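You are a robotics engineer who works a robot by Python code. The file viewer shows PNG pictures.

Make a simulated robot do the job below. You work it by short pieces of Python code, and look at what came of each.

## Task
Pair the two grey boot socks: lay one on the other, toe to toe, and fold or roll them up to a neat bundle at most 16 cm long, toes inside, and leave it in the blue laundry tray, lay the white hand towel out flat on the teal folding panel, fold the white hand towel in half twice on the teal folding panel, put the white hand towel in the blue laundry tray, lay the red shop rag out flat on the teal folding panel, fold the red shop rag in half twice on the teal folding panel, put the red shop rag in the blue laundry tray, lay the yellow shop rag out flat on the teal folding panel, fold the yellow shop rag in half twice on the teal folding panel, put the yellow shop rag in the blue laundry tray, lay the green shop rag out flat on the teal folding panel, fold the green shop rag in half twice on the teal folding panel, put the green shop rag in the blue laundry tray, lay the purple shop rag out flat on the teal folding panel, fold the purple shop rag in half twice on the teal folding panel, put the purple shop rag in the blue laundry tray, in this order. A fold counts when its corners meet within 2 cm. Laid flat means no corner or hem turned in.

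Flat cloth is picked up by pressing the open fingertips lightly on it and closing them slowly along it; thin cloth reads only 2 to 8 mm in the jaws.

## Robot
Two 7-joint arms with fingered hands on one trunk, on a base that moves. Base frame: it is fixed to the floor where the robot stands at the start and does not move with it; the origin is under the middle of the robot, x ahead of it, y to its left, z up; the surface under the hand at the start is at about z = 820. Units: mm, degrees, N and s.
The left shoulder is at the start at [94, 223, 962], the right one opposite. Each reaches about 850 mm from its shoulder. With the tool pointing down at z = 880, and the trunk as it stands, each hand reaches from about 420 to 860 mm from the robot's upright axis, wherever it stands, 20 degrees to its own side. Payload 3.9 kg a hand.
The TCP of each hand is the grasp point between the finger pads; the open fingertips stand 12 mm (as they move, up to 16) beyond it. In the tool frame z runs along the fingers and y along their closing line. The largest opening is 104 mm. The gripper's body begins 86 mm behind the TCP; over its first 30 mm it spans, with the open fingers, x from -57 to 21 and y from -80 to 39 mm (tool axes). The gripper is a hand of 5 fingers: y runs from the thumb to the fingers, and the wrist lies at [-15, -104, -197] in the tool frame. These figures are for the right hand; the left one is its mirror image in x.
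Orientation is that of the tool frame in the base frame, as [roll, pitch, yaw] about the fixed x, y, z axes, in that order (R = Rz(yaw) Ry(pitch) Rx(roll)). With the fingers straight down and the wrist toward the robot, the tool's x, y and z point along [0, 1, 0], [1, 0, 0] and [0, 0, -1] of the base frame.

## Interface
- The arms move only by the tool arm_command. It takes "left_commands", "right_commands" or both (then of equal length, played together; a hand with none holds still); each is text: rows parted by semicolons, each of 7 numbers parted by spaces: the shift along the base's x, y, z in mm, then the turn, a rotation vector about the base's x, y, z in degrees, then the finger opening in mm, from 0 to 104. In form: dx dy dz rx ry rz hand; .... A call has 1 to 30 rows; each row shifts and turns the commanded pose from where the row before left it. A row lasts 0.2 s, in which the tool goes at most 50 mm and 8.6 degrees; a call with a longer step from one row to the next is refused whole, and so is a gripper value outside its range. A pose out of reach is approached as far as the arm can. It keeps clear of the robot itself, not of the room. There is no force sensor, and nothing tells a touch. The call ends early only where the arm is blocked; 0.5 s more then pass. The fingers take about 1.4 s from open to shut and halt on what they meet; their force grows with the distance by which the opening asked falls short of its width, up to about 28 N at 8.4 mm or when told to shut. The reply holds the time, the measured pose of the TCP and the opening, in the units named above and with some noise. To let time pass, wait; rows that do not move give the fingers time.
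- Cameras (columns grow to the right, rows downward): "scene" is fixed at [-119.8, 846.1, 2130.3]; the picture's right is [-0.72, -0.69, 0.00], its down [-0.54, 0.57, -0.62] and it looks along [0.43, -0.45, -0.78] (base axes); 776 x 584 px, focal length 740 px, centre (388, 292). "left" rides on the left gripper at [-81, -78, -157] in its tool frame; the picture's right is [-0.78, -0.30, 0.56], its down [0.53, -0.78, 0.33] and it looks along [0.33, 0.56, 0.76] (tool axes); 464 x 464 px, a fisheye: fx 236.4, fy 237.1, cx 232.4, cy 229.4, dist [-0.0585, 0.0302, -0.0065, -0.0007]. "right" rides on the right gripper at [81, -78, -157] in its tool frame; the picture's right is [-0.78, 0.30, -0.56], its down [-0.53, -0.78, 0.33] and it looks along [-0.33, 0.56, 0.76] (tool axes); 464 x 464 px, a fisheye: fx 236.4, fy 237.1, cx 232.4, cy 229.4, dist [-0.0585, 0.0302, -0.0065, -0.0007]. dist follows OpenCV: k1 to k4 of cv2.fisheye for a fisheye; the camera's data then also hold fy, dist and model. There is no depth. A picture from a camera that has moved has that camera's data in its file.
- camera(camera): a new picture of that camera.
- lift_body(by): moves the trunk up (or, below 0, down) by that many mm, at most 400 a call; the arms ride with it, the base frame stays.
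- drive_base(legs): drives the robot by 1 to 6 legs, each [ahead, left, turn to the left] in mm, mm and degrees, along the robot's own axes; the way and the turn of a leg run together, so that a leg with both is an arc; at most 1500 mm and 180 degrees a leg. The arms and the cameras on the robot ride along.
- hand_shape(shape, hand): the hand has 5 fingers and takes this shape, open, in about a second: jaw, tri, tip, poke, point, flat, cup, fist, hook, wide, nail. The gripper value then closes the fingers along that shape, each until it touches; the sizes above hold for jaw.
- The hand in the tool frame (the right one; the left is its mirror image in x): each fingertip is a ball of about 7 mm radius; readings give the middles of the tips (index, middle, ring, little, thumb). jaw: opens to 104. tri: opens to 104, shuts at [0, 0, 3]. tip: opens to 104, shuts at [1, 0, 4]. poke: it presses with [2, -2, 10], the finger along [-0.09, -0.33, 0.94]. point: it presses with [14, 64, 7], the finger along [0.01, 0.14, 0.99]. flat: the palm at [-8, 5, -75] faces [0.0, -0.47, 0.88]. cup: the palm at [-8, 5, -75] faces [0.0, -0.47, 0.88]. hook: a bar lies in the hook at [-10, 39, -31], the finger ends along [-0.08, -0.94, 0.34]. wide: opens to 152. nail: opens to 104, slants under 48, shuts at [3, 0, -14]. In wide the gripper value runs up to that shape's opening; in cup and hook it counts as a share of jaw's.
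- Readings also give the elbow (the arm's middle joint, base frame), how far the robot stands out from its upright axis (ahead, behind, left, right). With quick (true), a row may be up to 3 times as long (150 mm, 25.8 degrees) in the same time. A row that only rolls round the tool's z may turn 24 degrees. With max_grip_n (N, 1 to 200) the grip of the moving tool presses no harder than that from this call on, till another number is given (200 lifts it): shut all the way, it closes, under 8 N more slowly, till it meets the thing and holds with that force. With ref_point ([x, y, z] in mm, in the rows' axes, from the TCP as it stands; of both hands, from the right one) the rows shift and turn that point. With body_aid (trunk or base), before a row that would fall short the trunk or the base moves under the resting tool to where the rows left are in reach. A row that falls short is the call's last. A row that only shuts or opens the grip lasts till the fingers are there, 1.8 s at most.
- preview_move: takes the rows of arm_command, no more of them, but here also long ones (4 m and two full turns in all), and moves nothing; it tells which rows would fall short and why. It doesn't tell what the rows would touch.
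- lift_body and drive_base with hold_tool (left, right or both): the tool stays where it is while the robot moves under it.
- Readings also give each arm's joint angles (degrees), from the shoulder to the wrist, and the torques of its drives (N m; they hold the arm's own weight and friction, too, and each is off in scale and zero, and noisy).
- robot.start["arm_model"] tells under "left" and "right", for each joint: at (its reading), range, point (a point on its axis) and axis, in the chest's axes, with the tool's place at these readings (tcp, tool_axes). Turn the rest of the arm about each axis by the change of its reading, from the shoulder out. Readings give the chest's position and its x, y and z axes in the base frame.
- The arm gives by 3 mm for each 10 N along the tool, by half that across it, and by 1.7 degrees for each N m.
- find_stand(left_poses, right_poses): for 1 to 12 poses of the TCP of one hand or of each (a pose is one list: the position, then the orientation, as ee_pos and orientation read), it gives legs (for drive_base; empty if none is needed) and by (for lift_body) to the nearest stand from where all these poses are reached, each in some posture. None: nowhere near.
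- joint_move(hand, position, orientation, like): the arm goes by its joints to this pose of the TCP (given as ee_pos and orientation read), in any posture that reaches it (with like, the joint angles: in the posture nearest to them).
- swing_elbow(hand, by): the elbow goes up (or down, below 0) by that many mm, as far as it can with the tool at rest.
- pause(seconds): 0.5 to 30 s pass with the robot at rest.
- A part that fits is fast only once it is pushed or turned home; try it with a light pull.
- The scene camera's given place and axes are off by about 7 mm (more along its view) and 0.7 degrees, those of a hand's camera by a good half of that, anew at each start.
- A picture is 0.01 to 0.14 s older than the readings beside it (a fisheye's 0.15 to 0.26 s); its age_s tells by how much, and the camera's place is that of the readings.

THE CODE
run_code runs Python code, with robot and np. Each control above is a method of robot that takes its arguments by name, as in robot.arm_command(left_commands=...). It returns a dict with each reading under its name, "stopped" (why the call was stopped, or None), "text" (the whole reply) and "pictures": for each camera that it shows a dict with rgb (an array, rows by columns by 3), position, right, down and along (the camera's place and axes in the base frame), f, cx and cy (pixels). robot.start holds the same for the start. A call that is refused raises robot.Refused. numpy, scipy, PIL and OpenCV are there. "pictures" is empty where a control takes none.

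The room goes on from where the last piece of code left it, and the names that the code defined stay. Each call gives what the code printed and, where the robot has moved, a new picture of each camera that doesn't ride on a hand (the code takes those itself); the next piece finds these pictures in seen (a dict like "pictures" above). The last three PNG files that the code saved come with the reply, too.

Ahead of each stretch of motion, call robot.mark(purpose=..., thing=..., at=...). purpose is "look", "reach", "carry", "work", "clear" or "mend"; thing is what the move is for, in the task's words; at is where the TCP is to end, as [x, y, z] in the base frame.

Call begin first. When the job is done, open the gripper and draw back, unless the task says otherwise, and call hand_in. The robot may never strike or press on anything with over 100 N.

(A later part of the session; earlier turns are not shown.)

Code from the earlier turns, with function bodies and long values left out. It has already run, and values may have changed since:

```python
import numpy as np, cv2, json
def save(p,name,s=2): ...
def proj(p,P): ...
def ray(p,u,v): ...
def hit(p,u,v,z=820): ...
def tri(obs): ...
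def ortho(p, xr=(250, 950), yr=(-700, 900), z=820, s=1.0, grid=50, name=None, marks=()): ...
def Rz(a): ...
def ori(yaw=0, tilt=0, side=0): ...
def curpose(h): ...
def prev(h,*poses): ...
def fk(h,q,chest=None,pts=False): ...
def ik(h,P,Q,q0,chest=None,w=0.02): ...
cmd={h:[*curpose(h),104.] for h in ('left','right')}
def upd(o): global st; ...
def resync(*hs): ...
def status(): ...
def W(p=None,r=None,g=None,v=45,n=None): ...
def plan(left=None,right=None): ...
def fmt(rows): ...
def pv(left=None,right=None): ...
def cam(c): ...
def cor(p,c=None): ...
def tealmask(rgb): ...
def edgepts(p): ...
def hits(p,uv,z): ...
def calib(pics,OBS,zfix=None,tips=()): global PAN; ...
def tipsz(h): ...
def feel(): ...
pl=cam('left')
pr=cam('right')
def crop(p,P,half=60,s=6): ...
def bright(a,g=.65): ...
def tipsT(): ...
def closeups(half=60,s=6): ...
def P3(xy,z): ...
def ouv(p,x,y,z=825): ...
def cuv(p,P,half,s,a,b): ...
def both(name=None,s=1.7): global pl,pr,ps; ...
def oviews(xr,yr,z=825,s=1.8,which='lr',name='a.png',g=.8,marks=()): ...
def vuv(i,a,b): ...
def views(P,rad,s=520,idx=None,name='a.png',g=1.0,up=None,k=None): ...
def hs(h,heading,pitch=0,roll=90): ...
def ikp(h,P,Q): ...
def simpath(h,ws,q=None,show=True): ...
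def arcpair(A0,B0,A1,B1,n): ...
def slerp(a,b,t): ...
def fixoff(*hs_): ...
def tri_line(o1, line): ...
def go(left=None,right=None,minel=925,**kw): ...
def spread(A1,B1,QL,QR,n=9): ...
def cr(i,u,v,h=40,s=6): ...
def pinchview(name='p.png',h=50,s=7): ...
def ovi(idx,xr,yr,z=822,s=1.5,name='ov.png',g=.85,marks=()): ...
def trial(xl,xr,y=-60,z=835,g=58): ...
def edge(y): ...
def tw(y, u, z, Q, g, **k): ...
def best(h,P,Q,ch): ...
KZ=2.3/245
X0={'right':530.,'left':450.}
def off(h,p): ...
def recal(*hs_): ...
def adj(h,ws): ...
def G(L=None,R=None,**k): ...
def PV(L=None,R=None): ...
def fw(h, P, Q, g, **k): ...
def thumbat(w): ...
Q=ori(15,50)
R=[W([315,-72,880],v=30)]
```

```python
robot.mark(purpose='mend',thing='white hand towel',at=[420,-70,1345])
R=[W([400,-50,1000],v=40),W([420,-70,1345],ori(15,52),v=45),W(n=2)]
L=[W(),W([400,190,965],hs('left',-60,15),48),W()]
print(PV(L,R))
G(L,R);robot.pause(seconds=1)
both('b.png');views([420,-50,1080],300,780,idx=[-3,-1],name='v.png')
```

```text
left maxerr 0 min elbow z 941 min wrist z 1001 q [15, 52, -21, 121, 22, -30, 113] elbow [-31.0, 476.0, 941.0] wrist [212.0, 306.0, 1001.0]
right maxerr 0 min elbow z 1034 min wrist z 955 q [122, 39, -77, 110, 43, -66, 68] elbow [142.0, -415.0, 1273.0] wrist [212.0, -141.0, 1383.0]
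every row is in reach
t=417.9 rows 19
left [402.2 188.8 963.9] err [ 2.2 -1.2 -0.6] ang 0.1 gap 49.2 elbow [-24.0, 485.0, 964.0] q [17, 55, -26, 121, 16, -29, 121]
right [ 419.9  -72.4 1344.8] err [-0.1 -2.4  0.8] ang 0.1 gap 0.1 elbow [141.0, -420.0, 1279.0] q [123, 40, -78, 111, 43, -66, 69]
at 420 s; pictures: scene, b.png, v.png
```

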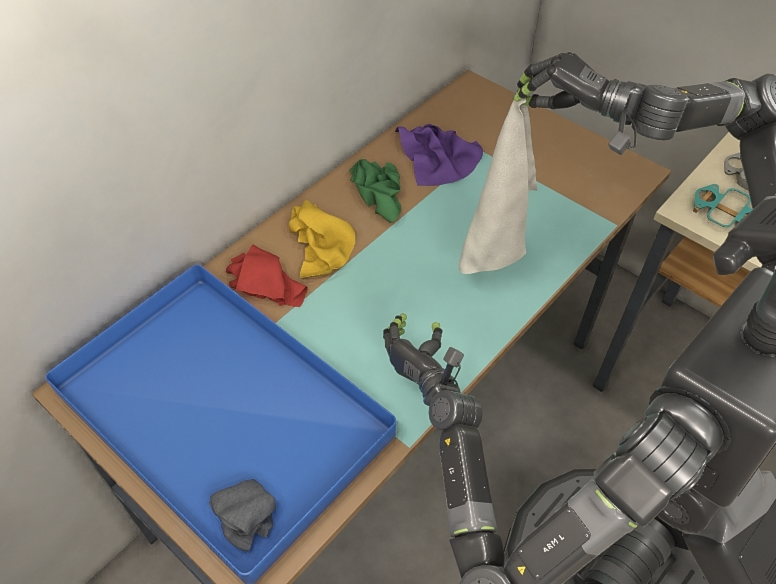

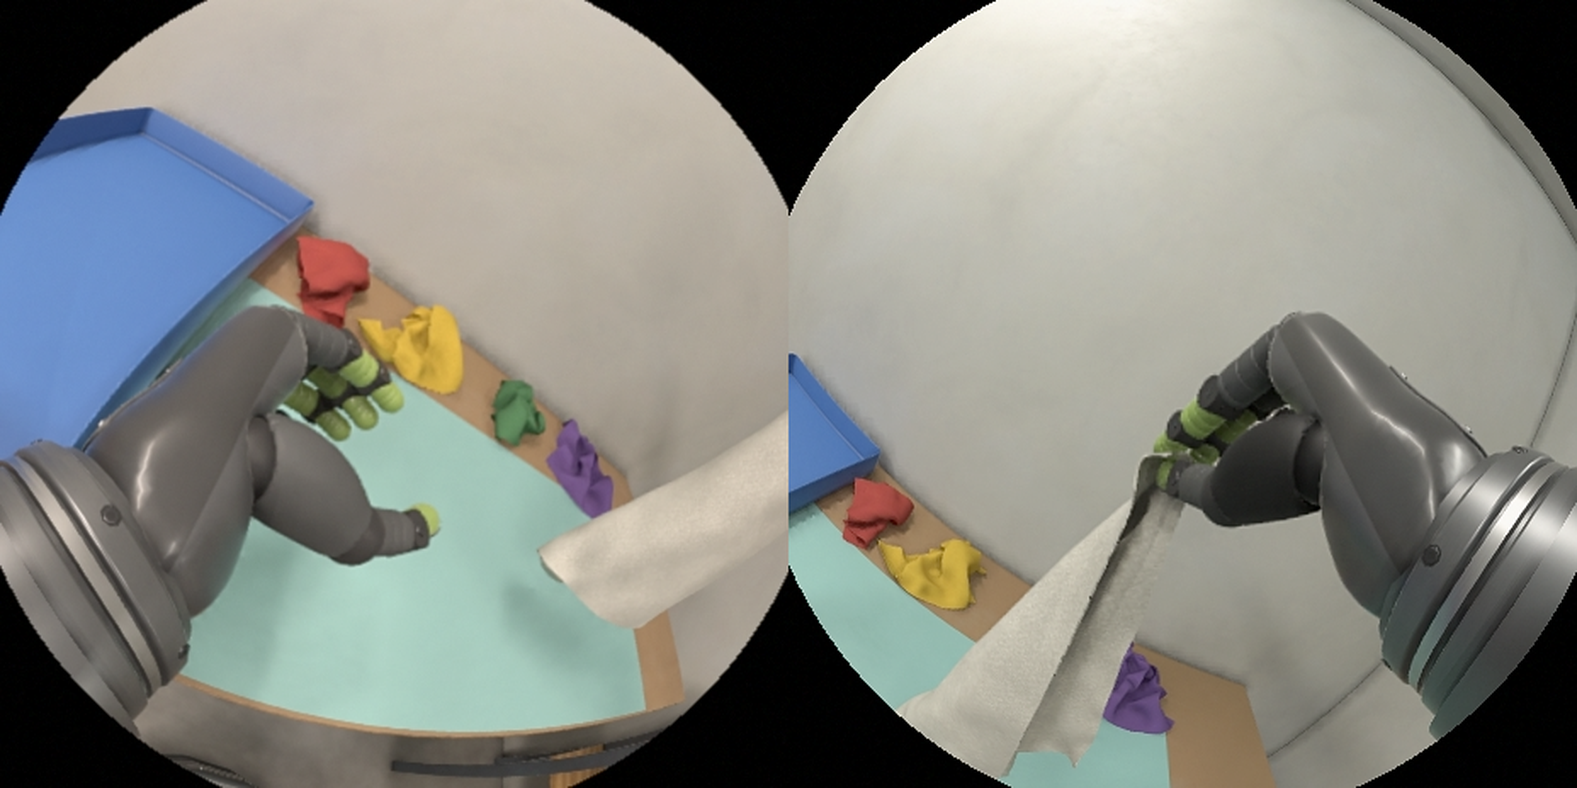

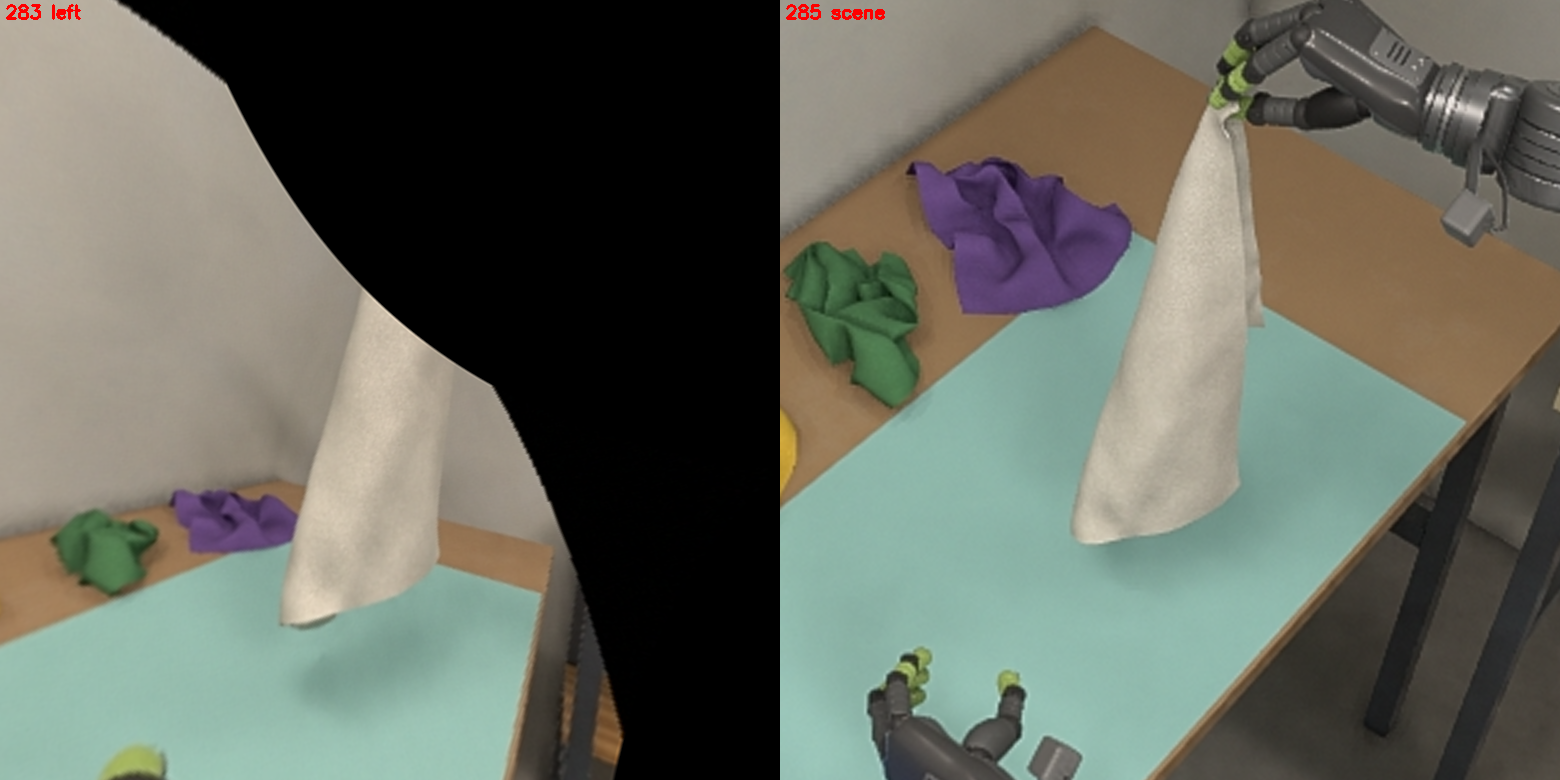

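```python
oL=vuv(283,438,556);oS=vuv(285,1239,485);oR=(cor(pr),(1009-789)/1.7,776/1.7)
print(tri([oL,oS]),tri([oL,oR]),tri([oL,oS,oR]))
print('short corner',tri([vuv(285,1263,326),(cor(pr),(1075-789)/1.7,766/1.7)]))
print('low',tri([vuv(283,284,623),vuv(285,1080,541)]))
views([400,-70,960],150,520,idx=[-3,-2,-1],name='v.png',up=[1,0,1])
```

```text
(array([ 383.3, -122. ,  940.7]), [1.8, 1.8]) (array([ 414.4, -140. ,  943.9]), [25.6, 25.6]) (array([ 404.2, -135. ,  940.4]), [15.6, 21.4, 36.2])
short corner (array([ 408.6, -152.9, 1088.4]), [2.2, 2.2])
low (array([456.6,  -7.6, 904. ]), [1.2, 1.2])
at 420 s; pictures: v.png
```

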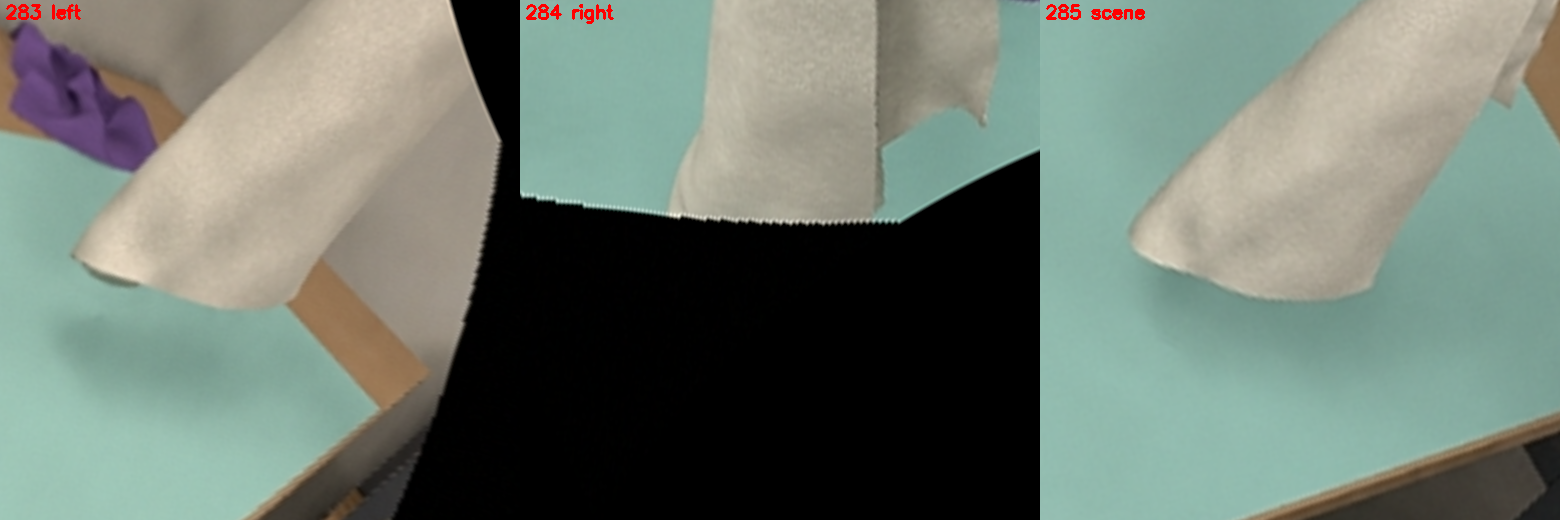

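```python
def curve(i,j,ptsI,ptsJ):
    # match points of polyline I to polyline J by smallest ray distance
    PJ=np.array(ptsJ,float);T=np.concatenate([np.linspace(PJ[k],PJ[k+1],25) for k in range(len(PJ)-1)])
    for a in ptsI:
        r=[tri([vuv(i,*a),vuv(j,*b)]) for b in T];k=int(np.argmin([x[1][0] for x in r]));print(a,T[k].round(),r[k])
curve(283,285,[(293,300),(275,307),(250,310),(220,306),(180,296),(140,282),(75,256)],[(1372,287),(1345,295),(1310,299),(1270,298),(1230,288),(1190,274),(1133,245)])
for P in ([420,-70,1345],[440,-170,1345],[480,-100,1345]):
  for tl in (52,30,10):
    for yw in (-45,-70):
        print(P,tl,yw,end=' ');simpath('right',[W(P,ori(yw,tl))])
for P in ([380,-50,955],[380,-150,955],[440,-80,955]):
  for hd in (10,30,45):
    print(P,hd,end=' ');simpath('left',[W(P,hs('left',hd,10))])
```

```text
(293, 300) [1346.  295.] (array([376.6, -97.4, 949.1]), [0.0, 0.0])
(275, 307) [1335.  296.] (array([382.6, -99.3, 936.5]), [0.0, 0.0])
(250, 310) [1305.  299.] (array([388.5, -84.7, 928.7]), [0.0, 0.0])
(220, 306) [1267.  297.] (array([396.5, -62.7, 925.4]), [0.0, 0.0])
(180, 296) [1225.  286.] (array([411.7, -43.8, 919. ]), [0.1, 0.1])
(140, 282) [1188.  273.] (array([428.2, -27.8, 913.5]), [0.3, 0.3])
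(75, 256) [1133.  245.] (array([458.4,  -8.3, 903.2]), [1.0, 1.0])
[420, -70, 1345] 52 -45 right maxerr 0 min elbow z 1292 min wrist z 1383 q [140, 0, -107, 78, 51, -114, 93] elbow [136.0, -204.0, 1382.0] wrist [254.0, 75.0, 1384.0]
[420, -70, 1345] 52 -70 right maxerr 4 min elbow z 1292 min wrist z 1383 q [143, -22, -138, 46, 78, -114, 90] elbow [112.0, -85.0, 1363.0] wrist [327.0, 127.0, 1384.0]
[420, -70, 1345] 30 -45 right maxerr 0 min elbow z 1295 min wrist z 1393 q [138, 0, -96, 63, 62, -114, 84] elbow [144.0, -205.0, 1374.0] wrist [276.0, 53.0, 1464.0]
[420, -70, 1345] 30 -70 right maxerr 5 min elbow z 1294 min wrist z 1389 q [141, -22, -137, 28, 93, -114, 82] elbow [119.0, -85.0, 1356.0] wrist [336.0, 99.0, 1462.0]
[420, -70, 1345] 10 -45 right maxerr 0 min elbow z 1295 min wrist z 1399 q [137, -3, -92, 43, 73, -114, 74] elbow [144.0, -186.0, 1371.0] wrist [312.0, 16.0, 1521.0]
[420, -70, 1345] 10 -70 right maxerr 14 min elbow z 1293 min wrist z 1394 q [141, -21, -146, 17, 117, -114, 78] elbow [124.0, -95.0, 1357.0] wrist [342.0, 47.0, 1513.0]
[440, -170, 1345] 52 -45 right maxerr 0 min elbow z 1287 min wrist z 1383 q [134, 17, -100, 89, 37, -114, 86] elbow [154.0, -301.0, 1349.0] wrist [274.0, -25.0, 1384.0]
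[440, -170, 1345] 52 -70 right maxerr 0 min elbow z 1289 min wrist z 1383 q [143, -6, -131, 61, 67, -114, 94] elbow [129.0, -175.0, 1384.0] wrist [351.0, 31.0, 1384.0]
[440, -170, 1345] 30 -45 right maxerr 0 min elbow z 1291 min wrist z 1393 q [133, 15, -89, 73, 51, -114, 77] elbow [158.0, -291.0, 1348.0] wrist [296.0, -47.0, 1464.0]
[440, -170, 1345] 30 -70 right maxerr 0 min elbow z 1291 min wrist z 1389 q [141, -4, -123, 45, 77, -114, 86] elbow [136.0, -181.0, 1379.0] wrist [361.0, 3.0, 1464.0]
[440, -170, 1345] 10 -45 right maxerr 0 min elbow z 1291 min wrist z 1399 q [133, 11, -86, 52, 64, -114, 69] elbow [157.0, -267.0, 1355.0] wrist [332.0, -84.0, 1521.0]
[440, -170, 1345] 10 -70 right maxerr 0 min elbow z 1290 min wrist z 1394 q [138, -9, -127, 20, 92, -114, 73] elbow [146.0, -158.0, 1363.0] wrist [379.0, -46.0, 1521.0]
[480, -100, 1345] 52 -45 right maxerr 0 min elbow z 1289 min wrist z 1383 q [127, 3, -95, 69, 30, -112, 81] elbow [182.0, -222.0, 1327.0] wrist [314.0, 45.0, 1384.0]
[480, -100, 1345] 52 -70 right maxerr 0 min elbow z 1288 min wrist z 1383 q [124, -22, -111, 19, 35, -112, 73] elbow [168.0, -80.0, 1288.0] wrist [390.0, 101.0, 1384.0]
[480, -100, 1345] 30 -45 right maxerr 0 min elbow z 1292 min wrist z 1393 q [130, -1, -90, 51, 48, -109, 74] elbow [171.0, -200.0, 1341.0] wrist [336.0, 23.0, 1464.0]
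[480, -100, 1345] 30 -70 right maxerr 17 min elbow z 1292 min wrist z 1389 q [127, -22, -93, 9, 36, -111, 70] elbow [155.0, -79.0, 1307.0] wrist [379.0, 64.0, 1453.0]
[480, -100, 1345] 10 -45 right maxerr 1 min elbow z 1293 min wrist z 1399 q [132, -15, -87, 9, 59, -104, 54] elbow [151.0, -119.0, 1341.0] wrist [371.0, -14.0, 1521.0]
[480, -100, 1345] 10 -70 right maxerr 34 min elbow z 1291 min wrist z 1394 q [131, -18, -89, 7, 52, -112, 72] elbow [152.0, -102.0, 1330.0] wrist [376.0, 10.0, 1500.0]
[380, -50, 955] 10 left maxerr 1 min elbow z 827 min wrist z 974 q [37, -22, -60, 72, -70, -114, 159] elbow [79.0, 82.0, 903.0] wrist [204.0, -185.0, 974.0]
[380, -50, 955] 30 left maxerr 59 min elbow z 828 min wrist z 957 q [35, -22, -55, 70, -77, -114, 161] elbow [72.0, 82.0, 898.0] wrist [221.0, -175.0, 957.0]
[380, -50, 955] 45 left maxerr 102 min elbow z 828 min wrist z 948 q [33, -22, -51, 69, -82, -114, 162] elbow [67.0, 83.0, 894.0] wrist [233.0, -164.0, 948.0]
[380, -150, 955] 10 left maxerr 55 min elbow z 829 min wrist z 965 q [46, -22, -75, 68, -50, -114, 168] elbow [114.0, 80.0, 933.0] wrist [181.0, -214.0, 965.0]
[380, -150, 955] 30 left maxerr 112 min elbow z 830 min wrist z 954 q [42, -22, -69, 66, -60, -114, 168] elbow [98.0, 80.0, 919.0] wrist [194.0, -205.0, 954.0]
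[380, -150, 955] 45 left maxerr 155 min elbow z 830 min wrist z 945 q [39, -22, -65, 66, -67, -114, 167] elbow [88.0, 81.0, 910.0] wrist [203.0, -197.0, 945.0]
[440, -80, 955] 10 left maxerr 14 min elbow z 835 min wrist z 975 q [54, -22, -70, 57, -44, -114, 171] elbow [140.0, 80.0, 962.0] wrist [256.0, -199.0, 975.0]
[440, -80, 955] 30 left maxerr 72 min elbow z 835 min wrist z 968 q [50, -22, -63, 56, -53, -114, 171] elbow [131.0, 81.0, 950.0] wrist [272.0, -187.0, 968.0]
[440, -80, 955] 45 left maxerr 116 min elbow z 833 min wrist z 962 q [48, -22, -58, 55, -59, -114, 171] elbow [125.0, 82.0, 943.0] wrist [283.0, -176.0, 962.0]
at 420 s; pictures: none, as the robot has not moved
```

```python
for P in ([480,-20,1350],[500,40,1350],[470,60,1350]):
  for tl,yw in ((45,-35),(45,-28)):
    print(P,tl,yw,end=' ');simpath('right',[W(P,ori(yw,tl))])
for P in ([430,-10,965],[450,50,965],[420,70,965]):
  for hd,pt in ((-15,10),(0,10),(0,-10),(-10,30)):
    print(P,hd,pt,end=' ');simpath('left',[W(P,hs('left',hd,pt))])
```

```text
[480, -20, 1350] 45 -35 right maxerr 0 min elbow z 1293 min wrist z 1388 q [129, -5, -91, 59, 38, -105, 78] elbow [173.0, -174.0, 1334.0] wrist [297.0, 90.0, 1416.0]
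[480, -20, 1350] 45 -28 right maxerr 0 min elbow z 1294 min wrist z 1388 q [129, 0, -89, 68, 39, -101, 78] elbow [176.0, -204.0, 1336.0] wrist [285.0, 67.0, 1416.0]
[500, 40, 1350] 45 -35 right maxerr 0 min elbow z 1295 min wrist z 1388 q [128, -21, -92, 33, 37, -96, 73] elbow [155.0, -85.0, 1312.0] wrist [317.0, 150.0, 1416.0]
[500, 40, 1350] 45 -28 right maxerr 0 min elbow z 1296 min wrist z 1388 q [128, -14, -90, 47, 38, -95, 75] elbow [168.0, -127.0, 1323.0] wrist [305.0, 127.0, 1416.0]
[470, 60, 1350] 45 -35 right maxerr 0 min elbow z 1297 min wrist z 1388 q [129, -22, -91, 38, 38, -101, 75] elbow [148.0, -82.0, 1320.0] wrist [287.0, 170.0, 1416.0]
[470, 60, 1350] 45 -28 right maxerr 0 min elbow z 1298 min wrist z 1388 q [130, -15, -89, 51, 39, -100, 77] elbow [160.0, -120.0, 1330.0] wrist [275.0, 147.0, 1416.0]
[430, -10, 965] -15 10 left maxerr 0 min elbow z 835 min wrist z 985 q [24, -11, -45, 98, -66, -79, 141] elbow [34.0, 146.0, 852.0] wrist [213.0, -60.0, 985.0]
[430, -10, 965] 0 10 left maxerr 0 min elbow z 834 min wrist z 984 q [28, -19, -45, 84, -76, -91, 149] elbow [51.0, 102.0, 876.0] wrist [233.0, -114.0, 984.0]
[430, -10, 965] 0 -10 left maxerr 4 min elbow z 821 min wrist z 921 q [27, -17, -47, 76, -90, -86, 171] elbow [44.0, 115.0, 867.0] wrist [236.0, -113.0, 921.0]
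[430, -10, 965] -10 30 left maxerr 0 min elbow z 863 min wrist z 1010 q [40, -11, -50, 94, -46, -106, 130] elbow [108.0, 145.0, 896.0] wrist [236.0, -82.0, 1051.0]
[450, 50, 965] -15 10 left maxerr 0 min elbow z 838 min wrist z 985 q [24, -4, -39, 103, -59, -75, 139] elbow [37.0, 186.0, 846.0] wrist [233.0, 0.0, 985.0]
[450, 50, 965] 0 10 left maxerr 0 min elbow z 836 min wrist z 984 q [28, -12, -40, 91, -72, -87, 146] elbow [55.0, 140.0, 863.0] wrist [253.0, -54.0, 984.0]
[450, 50, 965] 0 -10 left maxerr 1 min elbow z 822 min wrist z 917 q [24, -12, -39, 82, -91, -77, 171] elbow [34.0, 140.0, 854.0] wrist [258.0, -54.0, 917.0]
[450, 50, 965] -10 30 left maxerr 0 min elbow z 871 min wrist z 1010 q [40, -3, -46, 100, -41, -103, 128] elbow [115.0, 194.0, 892.0] wrist [256.0, -22.0, 1051.0]
[420, 70, 965] -15 10 left maxerr 0 min elbow z 831 min wrist z 984 q [19, -2, -39, 111, -60, -75, 136] elbow [11.0, 200.0, 834.0] wrist [203.0, 20.0, 984.0]
[420, 70, 965] 0 10 left maxerr 0 min elbow z 832 min wrist z 984 q [23, -10, -41, 100, -73, -87, 143] elbow [29.0, 154.0, 848.0] wrist [223.0, -34.0, 984.0]
[420, 70, 965] 0 -10 left maxerr 0 min elbow z 819 min wrist z 916 q [14, -15, -33, 91, -98, -69, 170] elbow [-15.0, 129.0, 840.0] wrist [228.0, -34.0, 916.0]
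[420, 70, 965] -10 30 left maxerr 0 min elbow z 865 min wrist z 1010 q [36, 1, -46, 109, -42, -106, 126] elbow [98.0, 211.0, 878.0] wrist [226.0, -2.0, 1051.0]
at 420 s; pictures: none, as the robot has not moved
```

```python
robot.mark(purpose='mend',thing='white hand towel',at=[360,15,975])
R=[W([470,-15,1350],ori(-12,50),v=25),W([500,20,1350],ori(-32,48),v=18),W(n=2)]
L=[W([355,130,975],hs('left',-35,15),56),W([355,15,975],hs('left',-14,15),60),W()]
print(PV(L,R))
G(L,R,minel=800);robot.pause(seconds=1.5)
both('b.png');views([450,10,975],130,520,idx=[-3,-2,-1],name='v.png',up=[.3,0,1])
```

```text
left maxerr 0 min elbow z 827 min wrist z 1004 q [17, -8, -51, 114, -67, -90, 131] elbow [-1.0, 163.0, 836.0] wrist [141.0, -39.0, 1011.0]
right maxerr 0 min elbow z 1294 min wrist z 1386 q [127, -12, -92, 50, 35, -98, 77] elbow [172.0, -135.0, 1321.0] wrist [308.0, 122.0, 1404.0]
every row is in reach
t=424.6 rows 9
left [356.1  13.5 976. ] err [ 1.1 -1.5  1.9] ang 0.3 gap 58.9 elbow [41.0, 188.0, 844.0] q [26, -3, -57, 115, -61, -99, 134]
right [ 500.1   18.9 1353.3] err [ 0.1 -1.1  3.6] ang 0.3 gap 0.1 elbow [172.0, -138.0, 1322.0] q [128, -11, -92, 51, 35, -99, 76]
at 427 s; pictures: scene, b.png, v.png
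```

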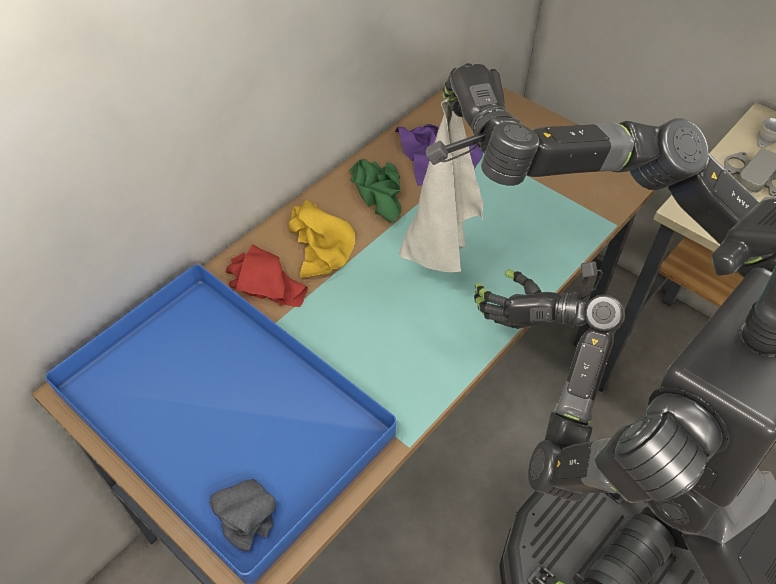

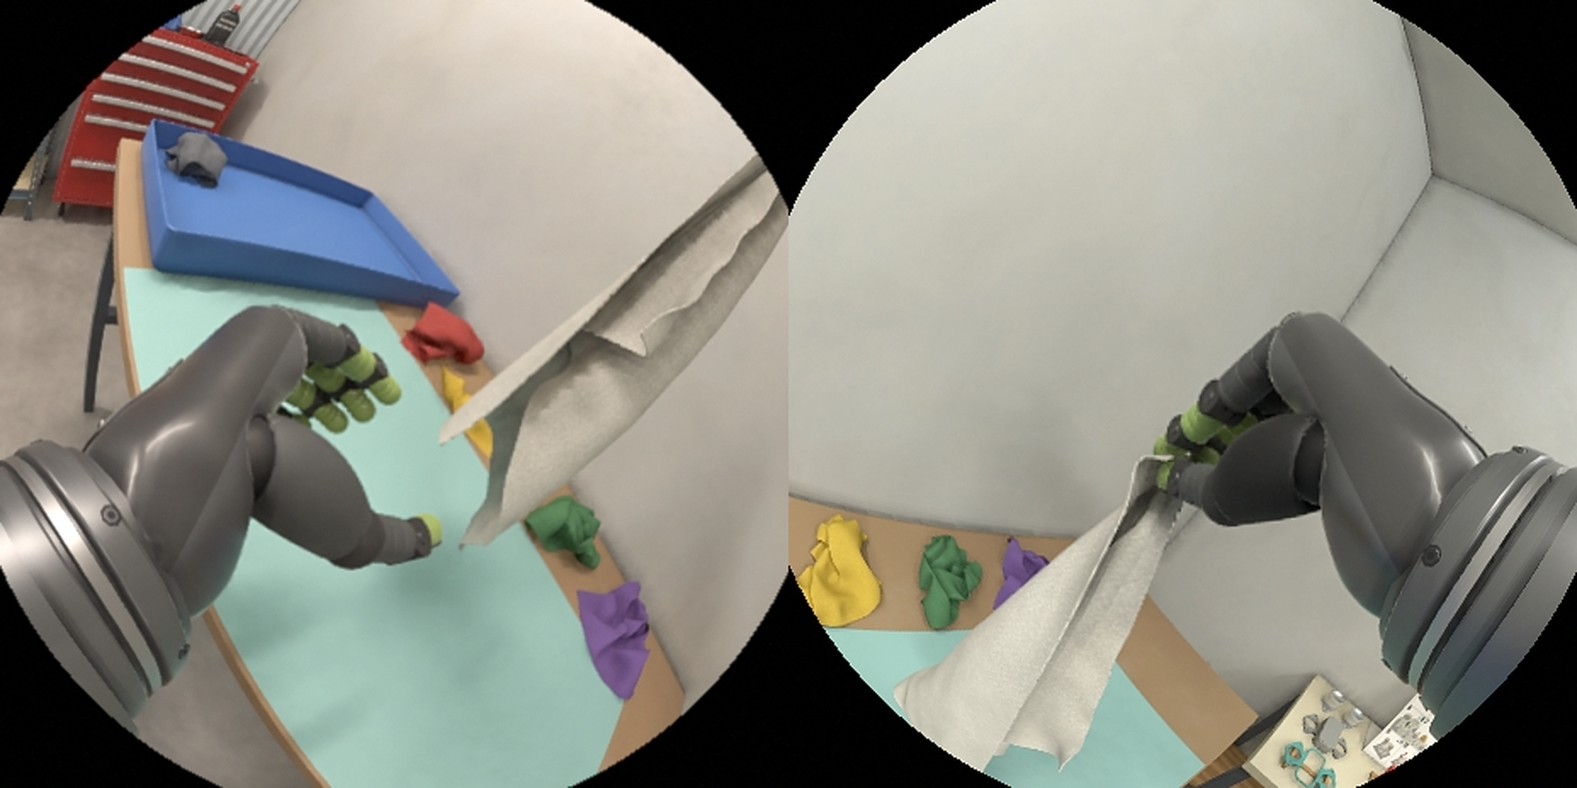

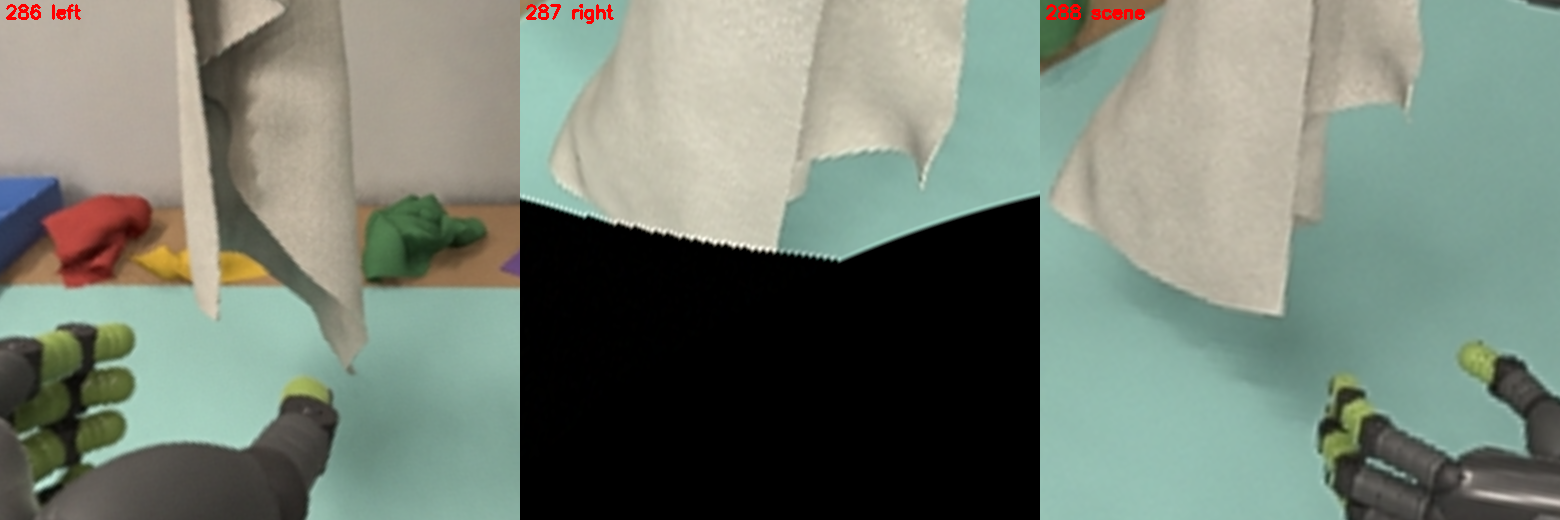

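```python
C,e=tri([vuv(286,218,320),vuv(288,1283,316)]);print(C,e, cor(pl)['position'].round())
curve(288,286,[(1290,240),(1298,160)],[(218,320),(217,250),(210,170),(202,80)])
curve(288,286,[(1245,310),(1205,300),(1170,286)],[(218,320),(205,314),(197,300),(190,270),(186,240)])
print('low',tri([vuv(286,352,372),vuv(288,1322,222)]))
```

```text
[436.1  28.  950.8] [3.6, 3.6] [ 213.  -26. 1091.]
(1290, 240) [212. 197.] (array([ 444.6,   30.3, 1009.6]), [0.2, 0.2])
(1298, 160) [202.  80.] (array([ 452.7,   32.1, 1061.3]), [0.6, 0.6])
(1245, 310) [194. 285.] (array([448. ,  44.8, 960.4]), [0.0, 0.0])
(1205, 300) [193. 282.] (array([468.9,  51.3, 950.5]), [0.0, 0.0])
(1170, 286) [191. 274.] (array([487.7,  57.6, 946.1]), [0.0, 0.0])
low (array([483.4, -50. , 902.4]), [19.0, 19.0])
at 427 s; pictures: none, as the robot has not moved
```

```python
def onray(o,X):
    p,u,v=o;d=ray(p,u,v);return p['position']+d*np.dot(np.array(X)-p['position'],d)
C2=onray(vuv(286,218,320),C);print(C2)
robot.mark(purpose='mend',thing='white hand towel',at=[456,37,973])
P=C2+[20,8,21]
QL=hs('left',-8,12)
L=[W(P-[45,10,-2],QL,56),W(P-QL.apply([0,0,3]),QL,50,v=25),W(n=1)]
G(L,None,minel=800)
both();views(P,55,520,idx=[-3,-2,-1],name='v.png',up=[.3,0,1])
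```

```text
[434.16189997  29.91163219 948.53487512]
t=428.7 rows 5
left [453.4  37.4 973.2] err [ 2.1 -0.9  3. ] ang 0.2 gap 49.4 elbow [103.0, 202.0, 879.0] q [37, -2, -52, 97, -54, -95, 146]
right [ 499.7   19.  1353.5] err [-0.3 -1.   3.8] ang 0.4 gap 0.1 elbow [171.0, -141.0, 1324.0] q [128, -11, -92, 51, 35, -99, 76]
at 429 s; pictures: scene, v.png
```

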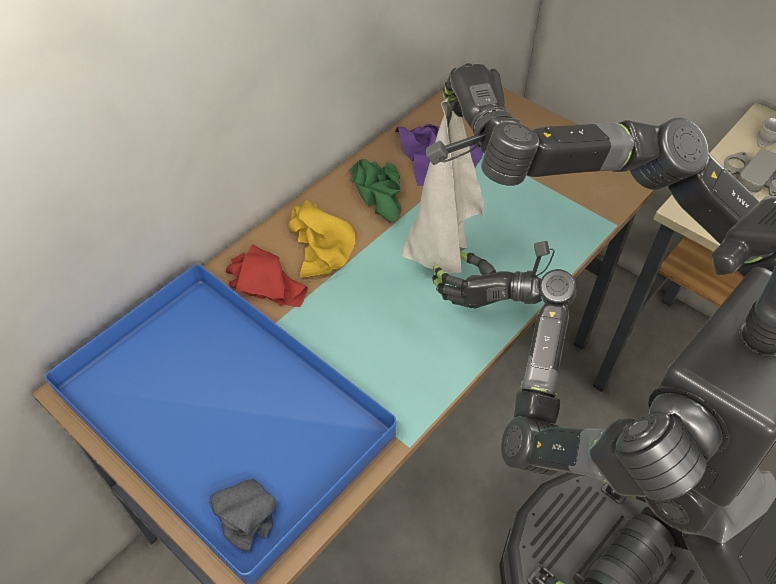

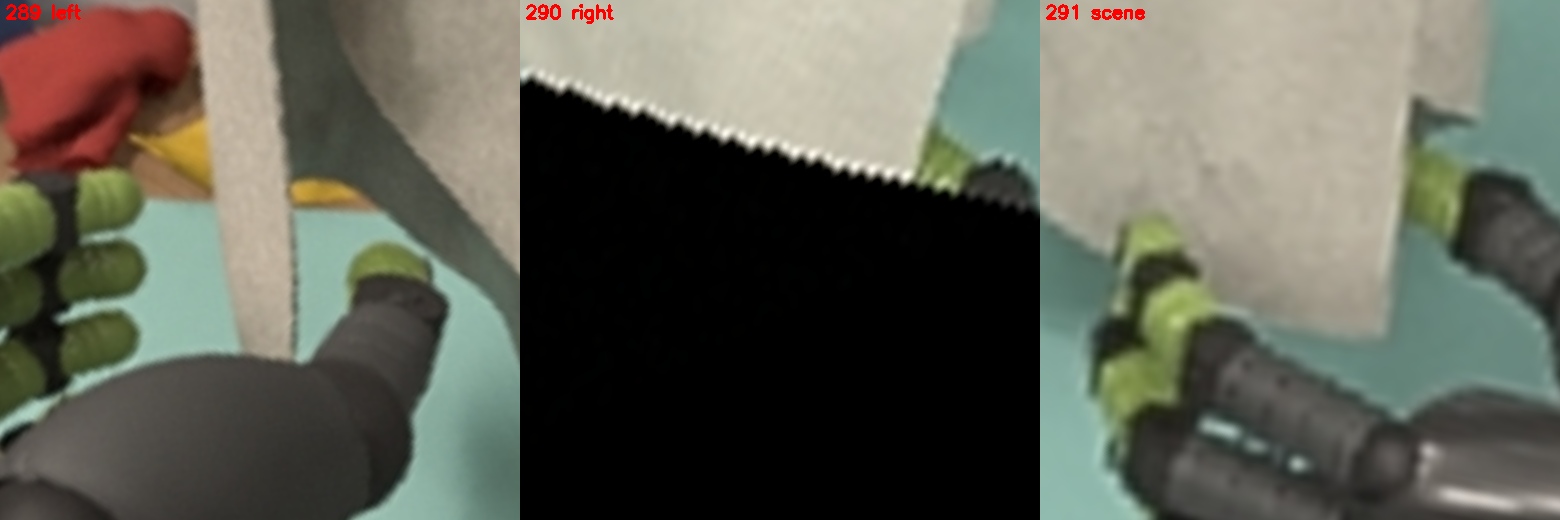

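```python
robot.mark(purpose='mend',thing='white hand towel',at=[630,168,1125])
G([W(g=0,n=4),W(n=2)],None,minel=800,max_grip_n=14)
TY=np.radians(2.7);EX=np.array([np.cos(TY),np.sin(TY),0]);EY=np.array([-np.sin(TY),np.cos(TY),0])
def spread2(M1,D,QL,QR,n=10):
    A0,B0=cmd['left'][0],cmd['right'][0];d0=A0-B0;D0=np.linalg.norm(d0);d0=d0/D0;m0=(A0+B0)/2;L=[];R=[];M1=np.array(M1,float)
    om=np.arccos(np.clip(d0@EY,-1,1))
    for t in np.arange(1,n+1)/n:
        d=(np.sin((1-t)*om)*d0+np.sin(t*om)*EY)/np.sin(om)*(D0*(1-t)+D*t);m=m0*(1-t)+M1*t
        top=min(max(A0[2],B0[2]),M1[2]+abs(d[2]));m[2]=top-abs(d[2])/2
        L.append(W(m+d/2,slerp(cmd['left'][1],QL,t)));R.append(W(m-d/2,slerp(cmd['right'][1],QR,t)))
    return L,R
QL=ori(-12,35);QR=ori(32,35)
L,R=spread2([635,-12,1128],372,QL,QR,12)
print([ (a['p'].round().tolist(),b['p'].round().tolist()) for a,b in zip(L,R)][::3])
print(PV(L,R))
```

```text
t=432.8 rows 6
left [453.3  37.4 972.9] err [ 2.  -0.9  2.7] ang 0.2 gap 8.2 elbow [102.0, 197.0, 875.0] q [37, -2, -52, 97, -54, -95, 146]
right [ 499.9   19.  1353.4] err [-0.1 -1.   3.7] ang 0.4 gap 0.1 elbow [172.0, -139.0, 1324.0] q [128, -11, -92, 51, 35, -99, 76]
[([464.0, 59.0, 977.0], [514.0, -7.0, 1350.0]), ([504.0, 115.0, 1031.0], [554.0, -84.0, 1350.0]), ([548.0, 156.0, 1128.0], [590.0, -146.0, 1349.0]), ([594.0, 175.0, 1128.0], [623.0, -186.0, 1221.0])]
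left maxerr 0 min elbow z 877 min wrist z 999 q [86, 31, -59, 73, 43, -48, 31] elbow [198.0, 379.0, 1115.0] wrist [435.0, 230.0, 1231.0]
right maxerr 0 min elbow z 1146 min wrist z 1231 q [92, 32, -66, 51, 98, -39, -24] elbow [199.0, -379.0, 1146.0] wrist [483.0, -316.0, 1231.0]
every row is in reach
at 435 s; pictures: scene
```

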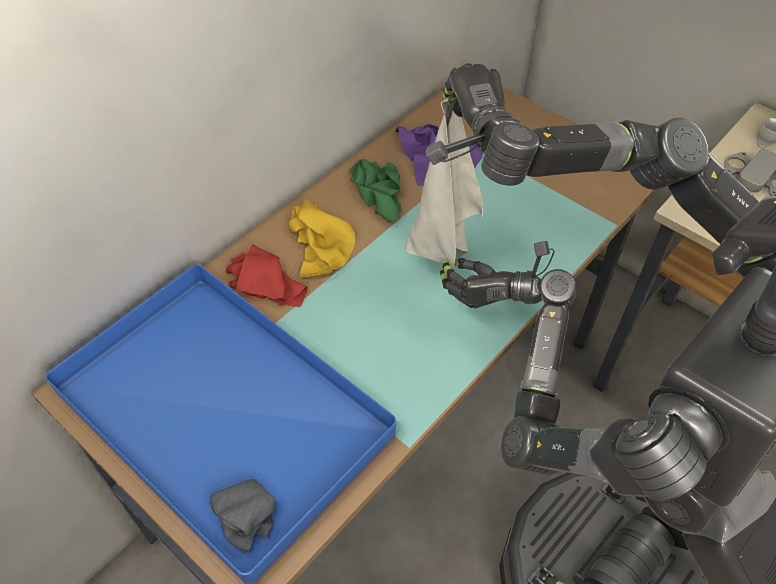

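```python
o=robot.camera(camera='left');upd(o);print(o.keys());status();tipsT()
both();views(curpose('left')[0],45,520,idx=[-3,-2,-1],name='v.png',up=[.3,0,1])
```

```text
dict_keys(['stopped', 'text', 'taken', 'pictures'])
left [453.3  37.4 972.9] err [ 2.  -0.9  2.7] ang 0.2 gap 8.2 elbow [102.0, 197.0, 875.0] q [37, -2, -52, 97, -54, -95, 146]
right [ 499.9   19.  1353.4] err [-0.1 -1.   3.7] ang 0.4 gap 0.1 elbow [172.0, -139.0, 1324.0] q [128, -11, -92, 51, 35, -99, 76]
[[-6.5, 9.9, 2.9], [10.3, 9.6, 3.2], [27.0, 7.0, 0.0], [43.7, 8.9, -12.1], [-0.6, -4.9, 0.0]] [[7.3, 2.7, 4.3], [-12.2, 1.7, 3.5], [-26.5, 0.6, 0.2], [-42.5, 2.5, -11.0], [-0.3, -7.5, 3.9]]
at 435 s; pictures: v.png
```

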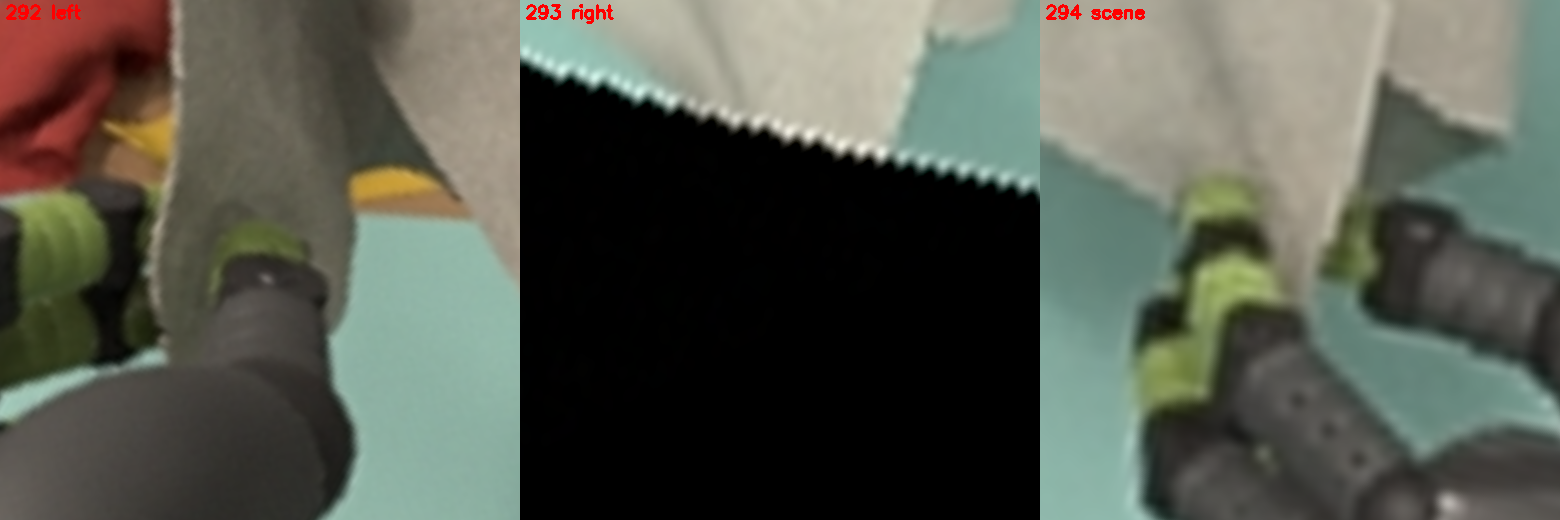

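```python
G(L,R,minel=800);robot.pause(seconds=1.0)
both('b.png');views([635,-12,980],290,780,idx=[-1],name='v.png',k=1)
```

```text
t=440.9 rows 24
left [ 628.6  174.4 1129. ] err [ 2.4  0.6 -0.7] ang 0.1 gap 5.0 elbow [197.0, 382.0, 1117.0] q [86, 32, -60, 73, 43, -48, 31]
right [ 643.6 -197.1 1131. ] err [-0.2  0.7  1.9] ang 0.4 gap 0.1 elbow [194.0, -383.0, 1151.0] q [93, 32, -67, 52, 98, -38, -22]
at 443 s; pictures: scene, b.png, v.png
```

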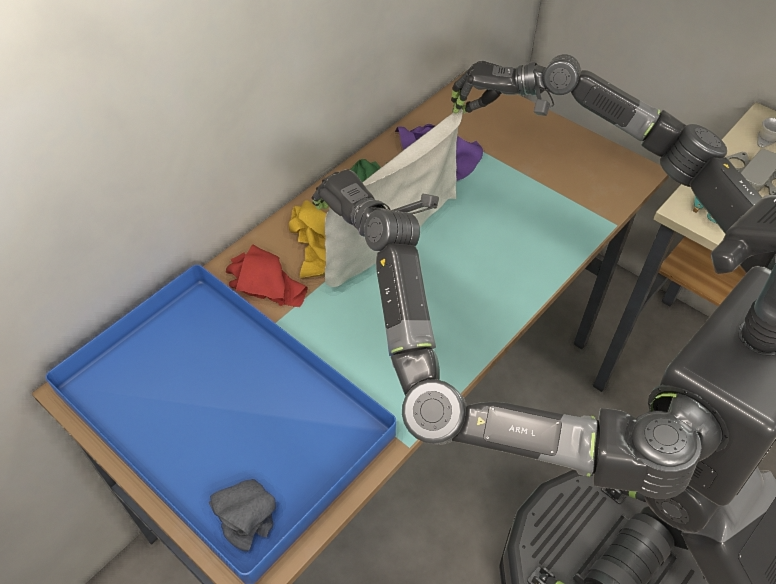

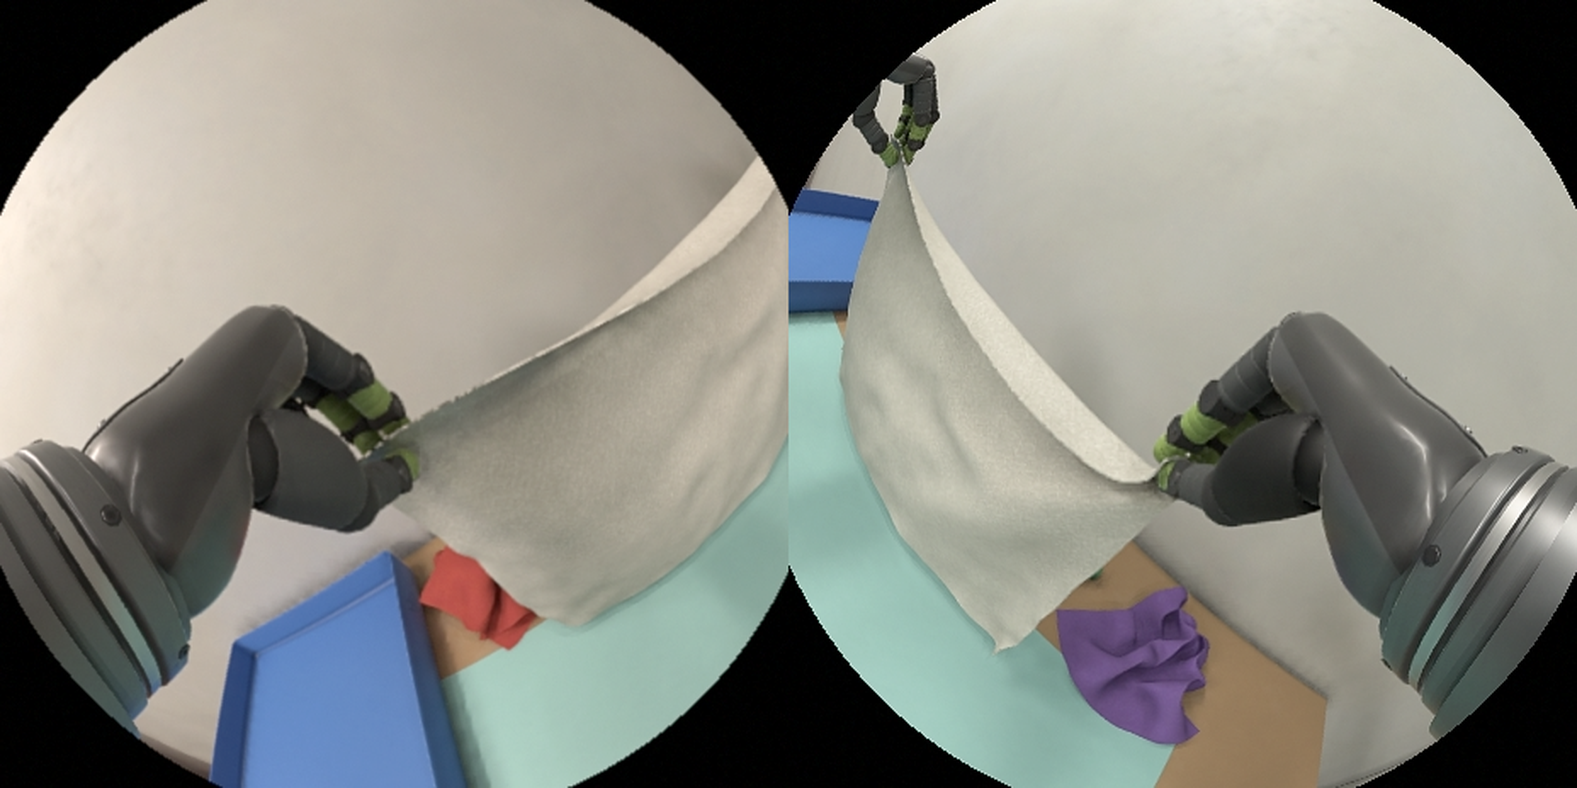

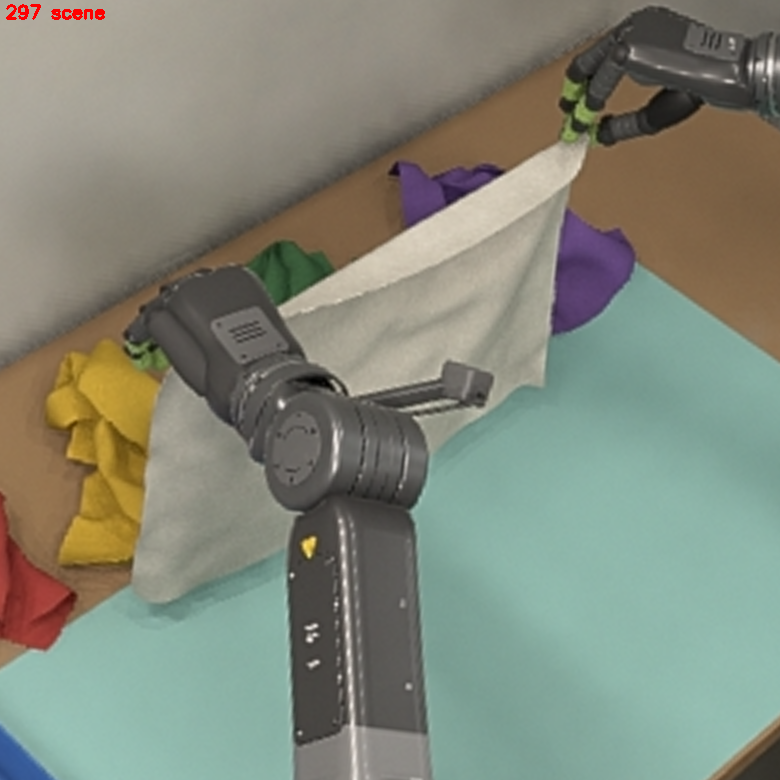

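```python
print('BRtip',tri([(cor(pr),(997-789)/1.7,652/1.7),vuv(297,545,386)]))
print('BL',tri([(cor(pl),575/1.7,626/1.7),vuv(297,160,603)]))
views([650,-215,850],70,520,idx=[-3,-2,-1],name='v.png',up=[.3,0,1])
views([640,185,850],70,520,idx=[-3,-2,-1],name='v2.png',up=[.3,0,1])
pinchview()
```

```text
BRtip (array([ 638.9, -203.5,  866.3]), [2.7, 2.7])
BL (array([660.5, 178.8, 846.7]), [0.6, 0.6])
at 443 s; pictures: v.png, v2.png, p.png
```

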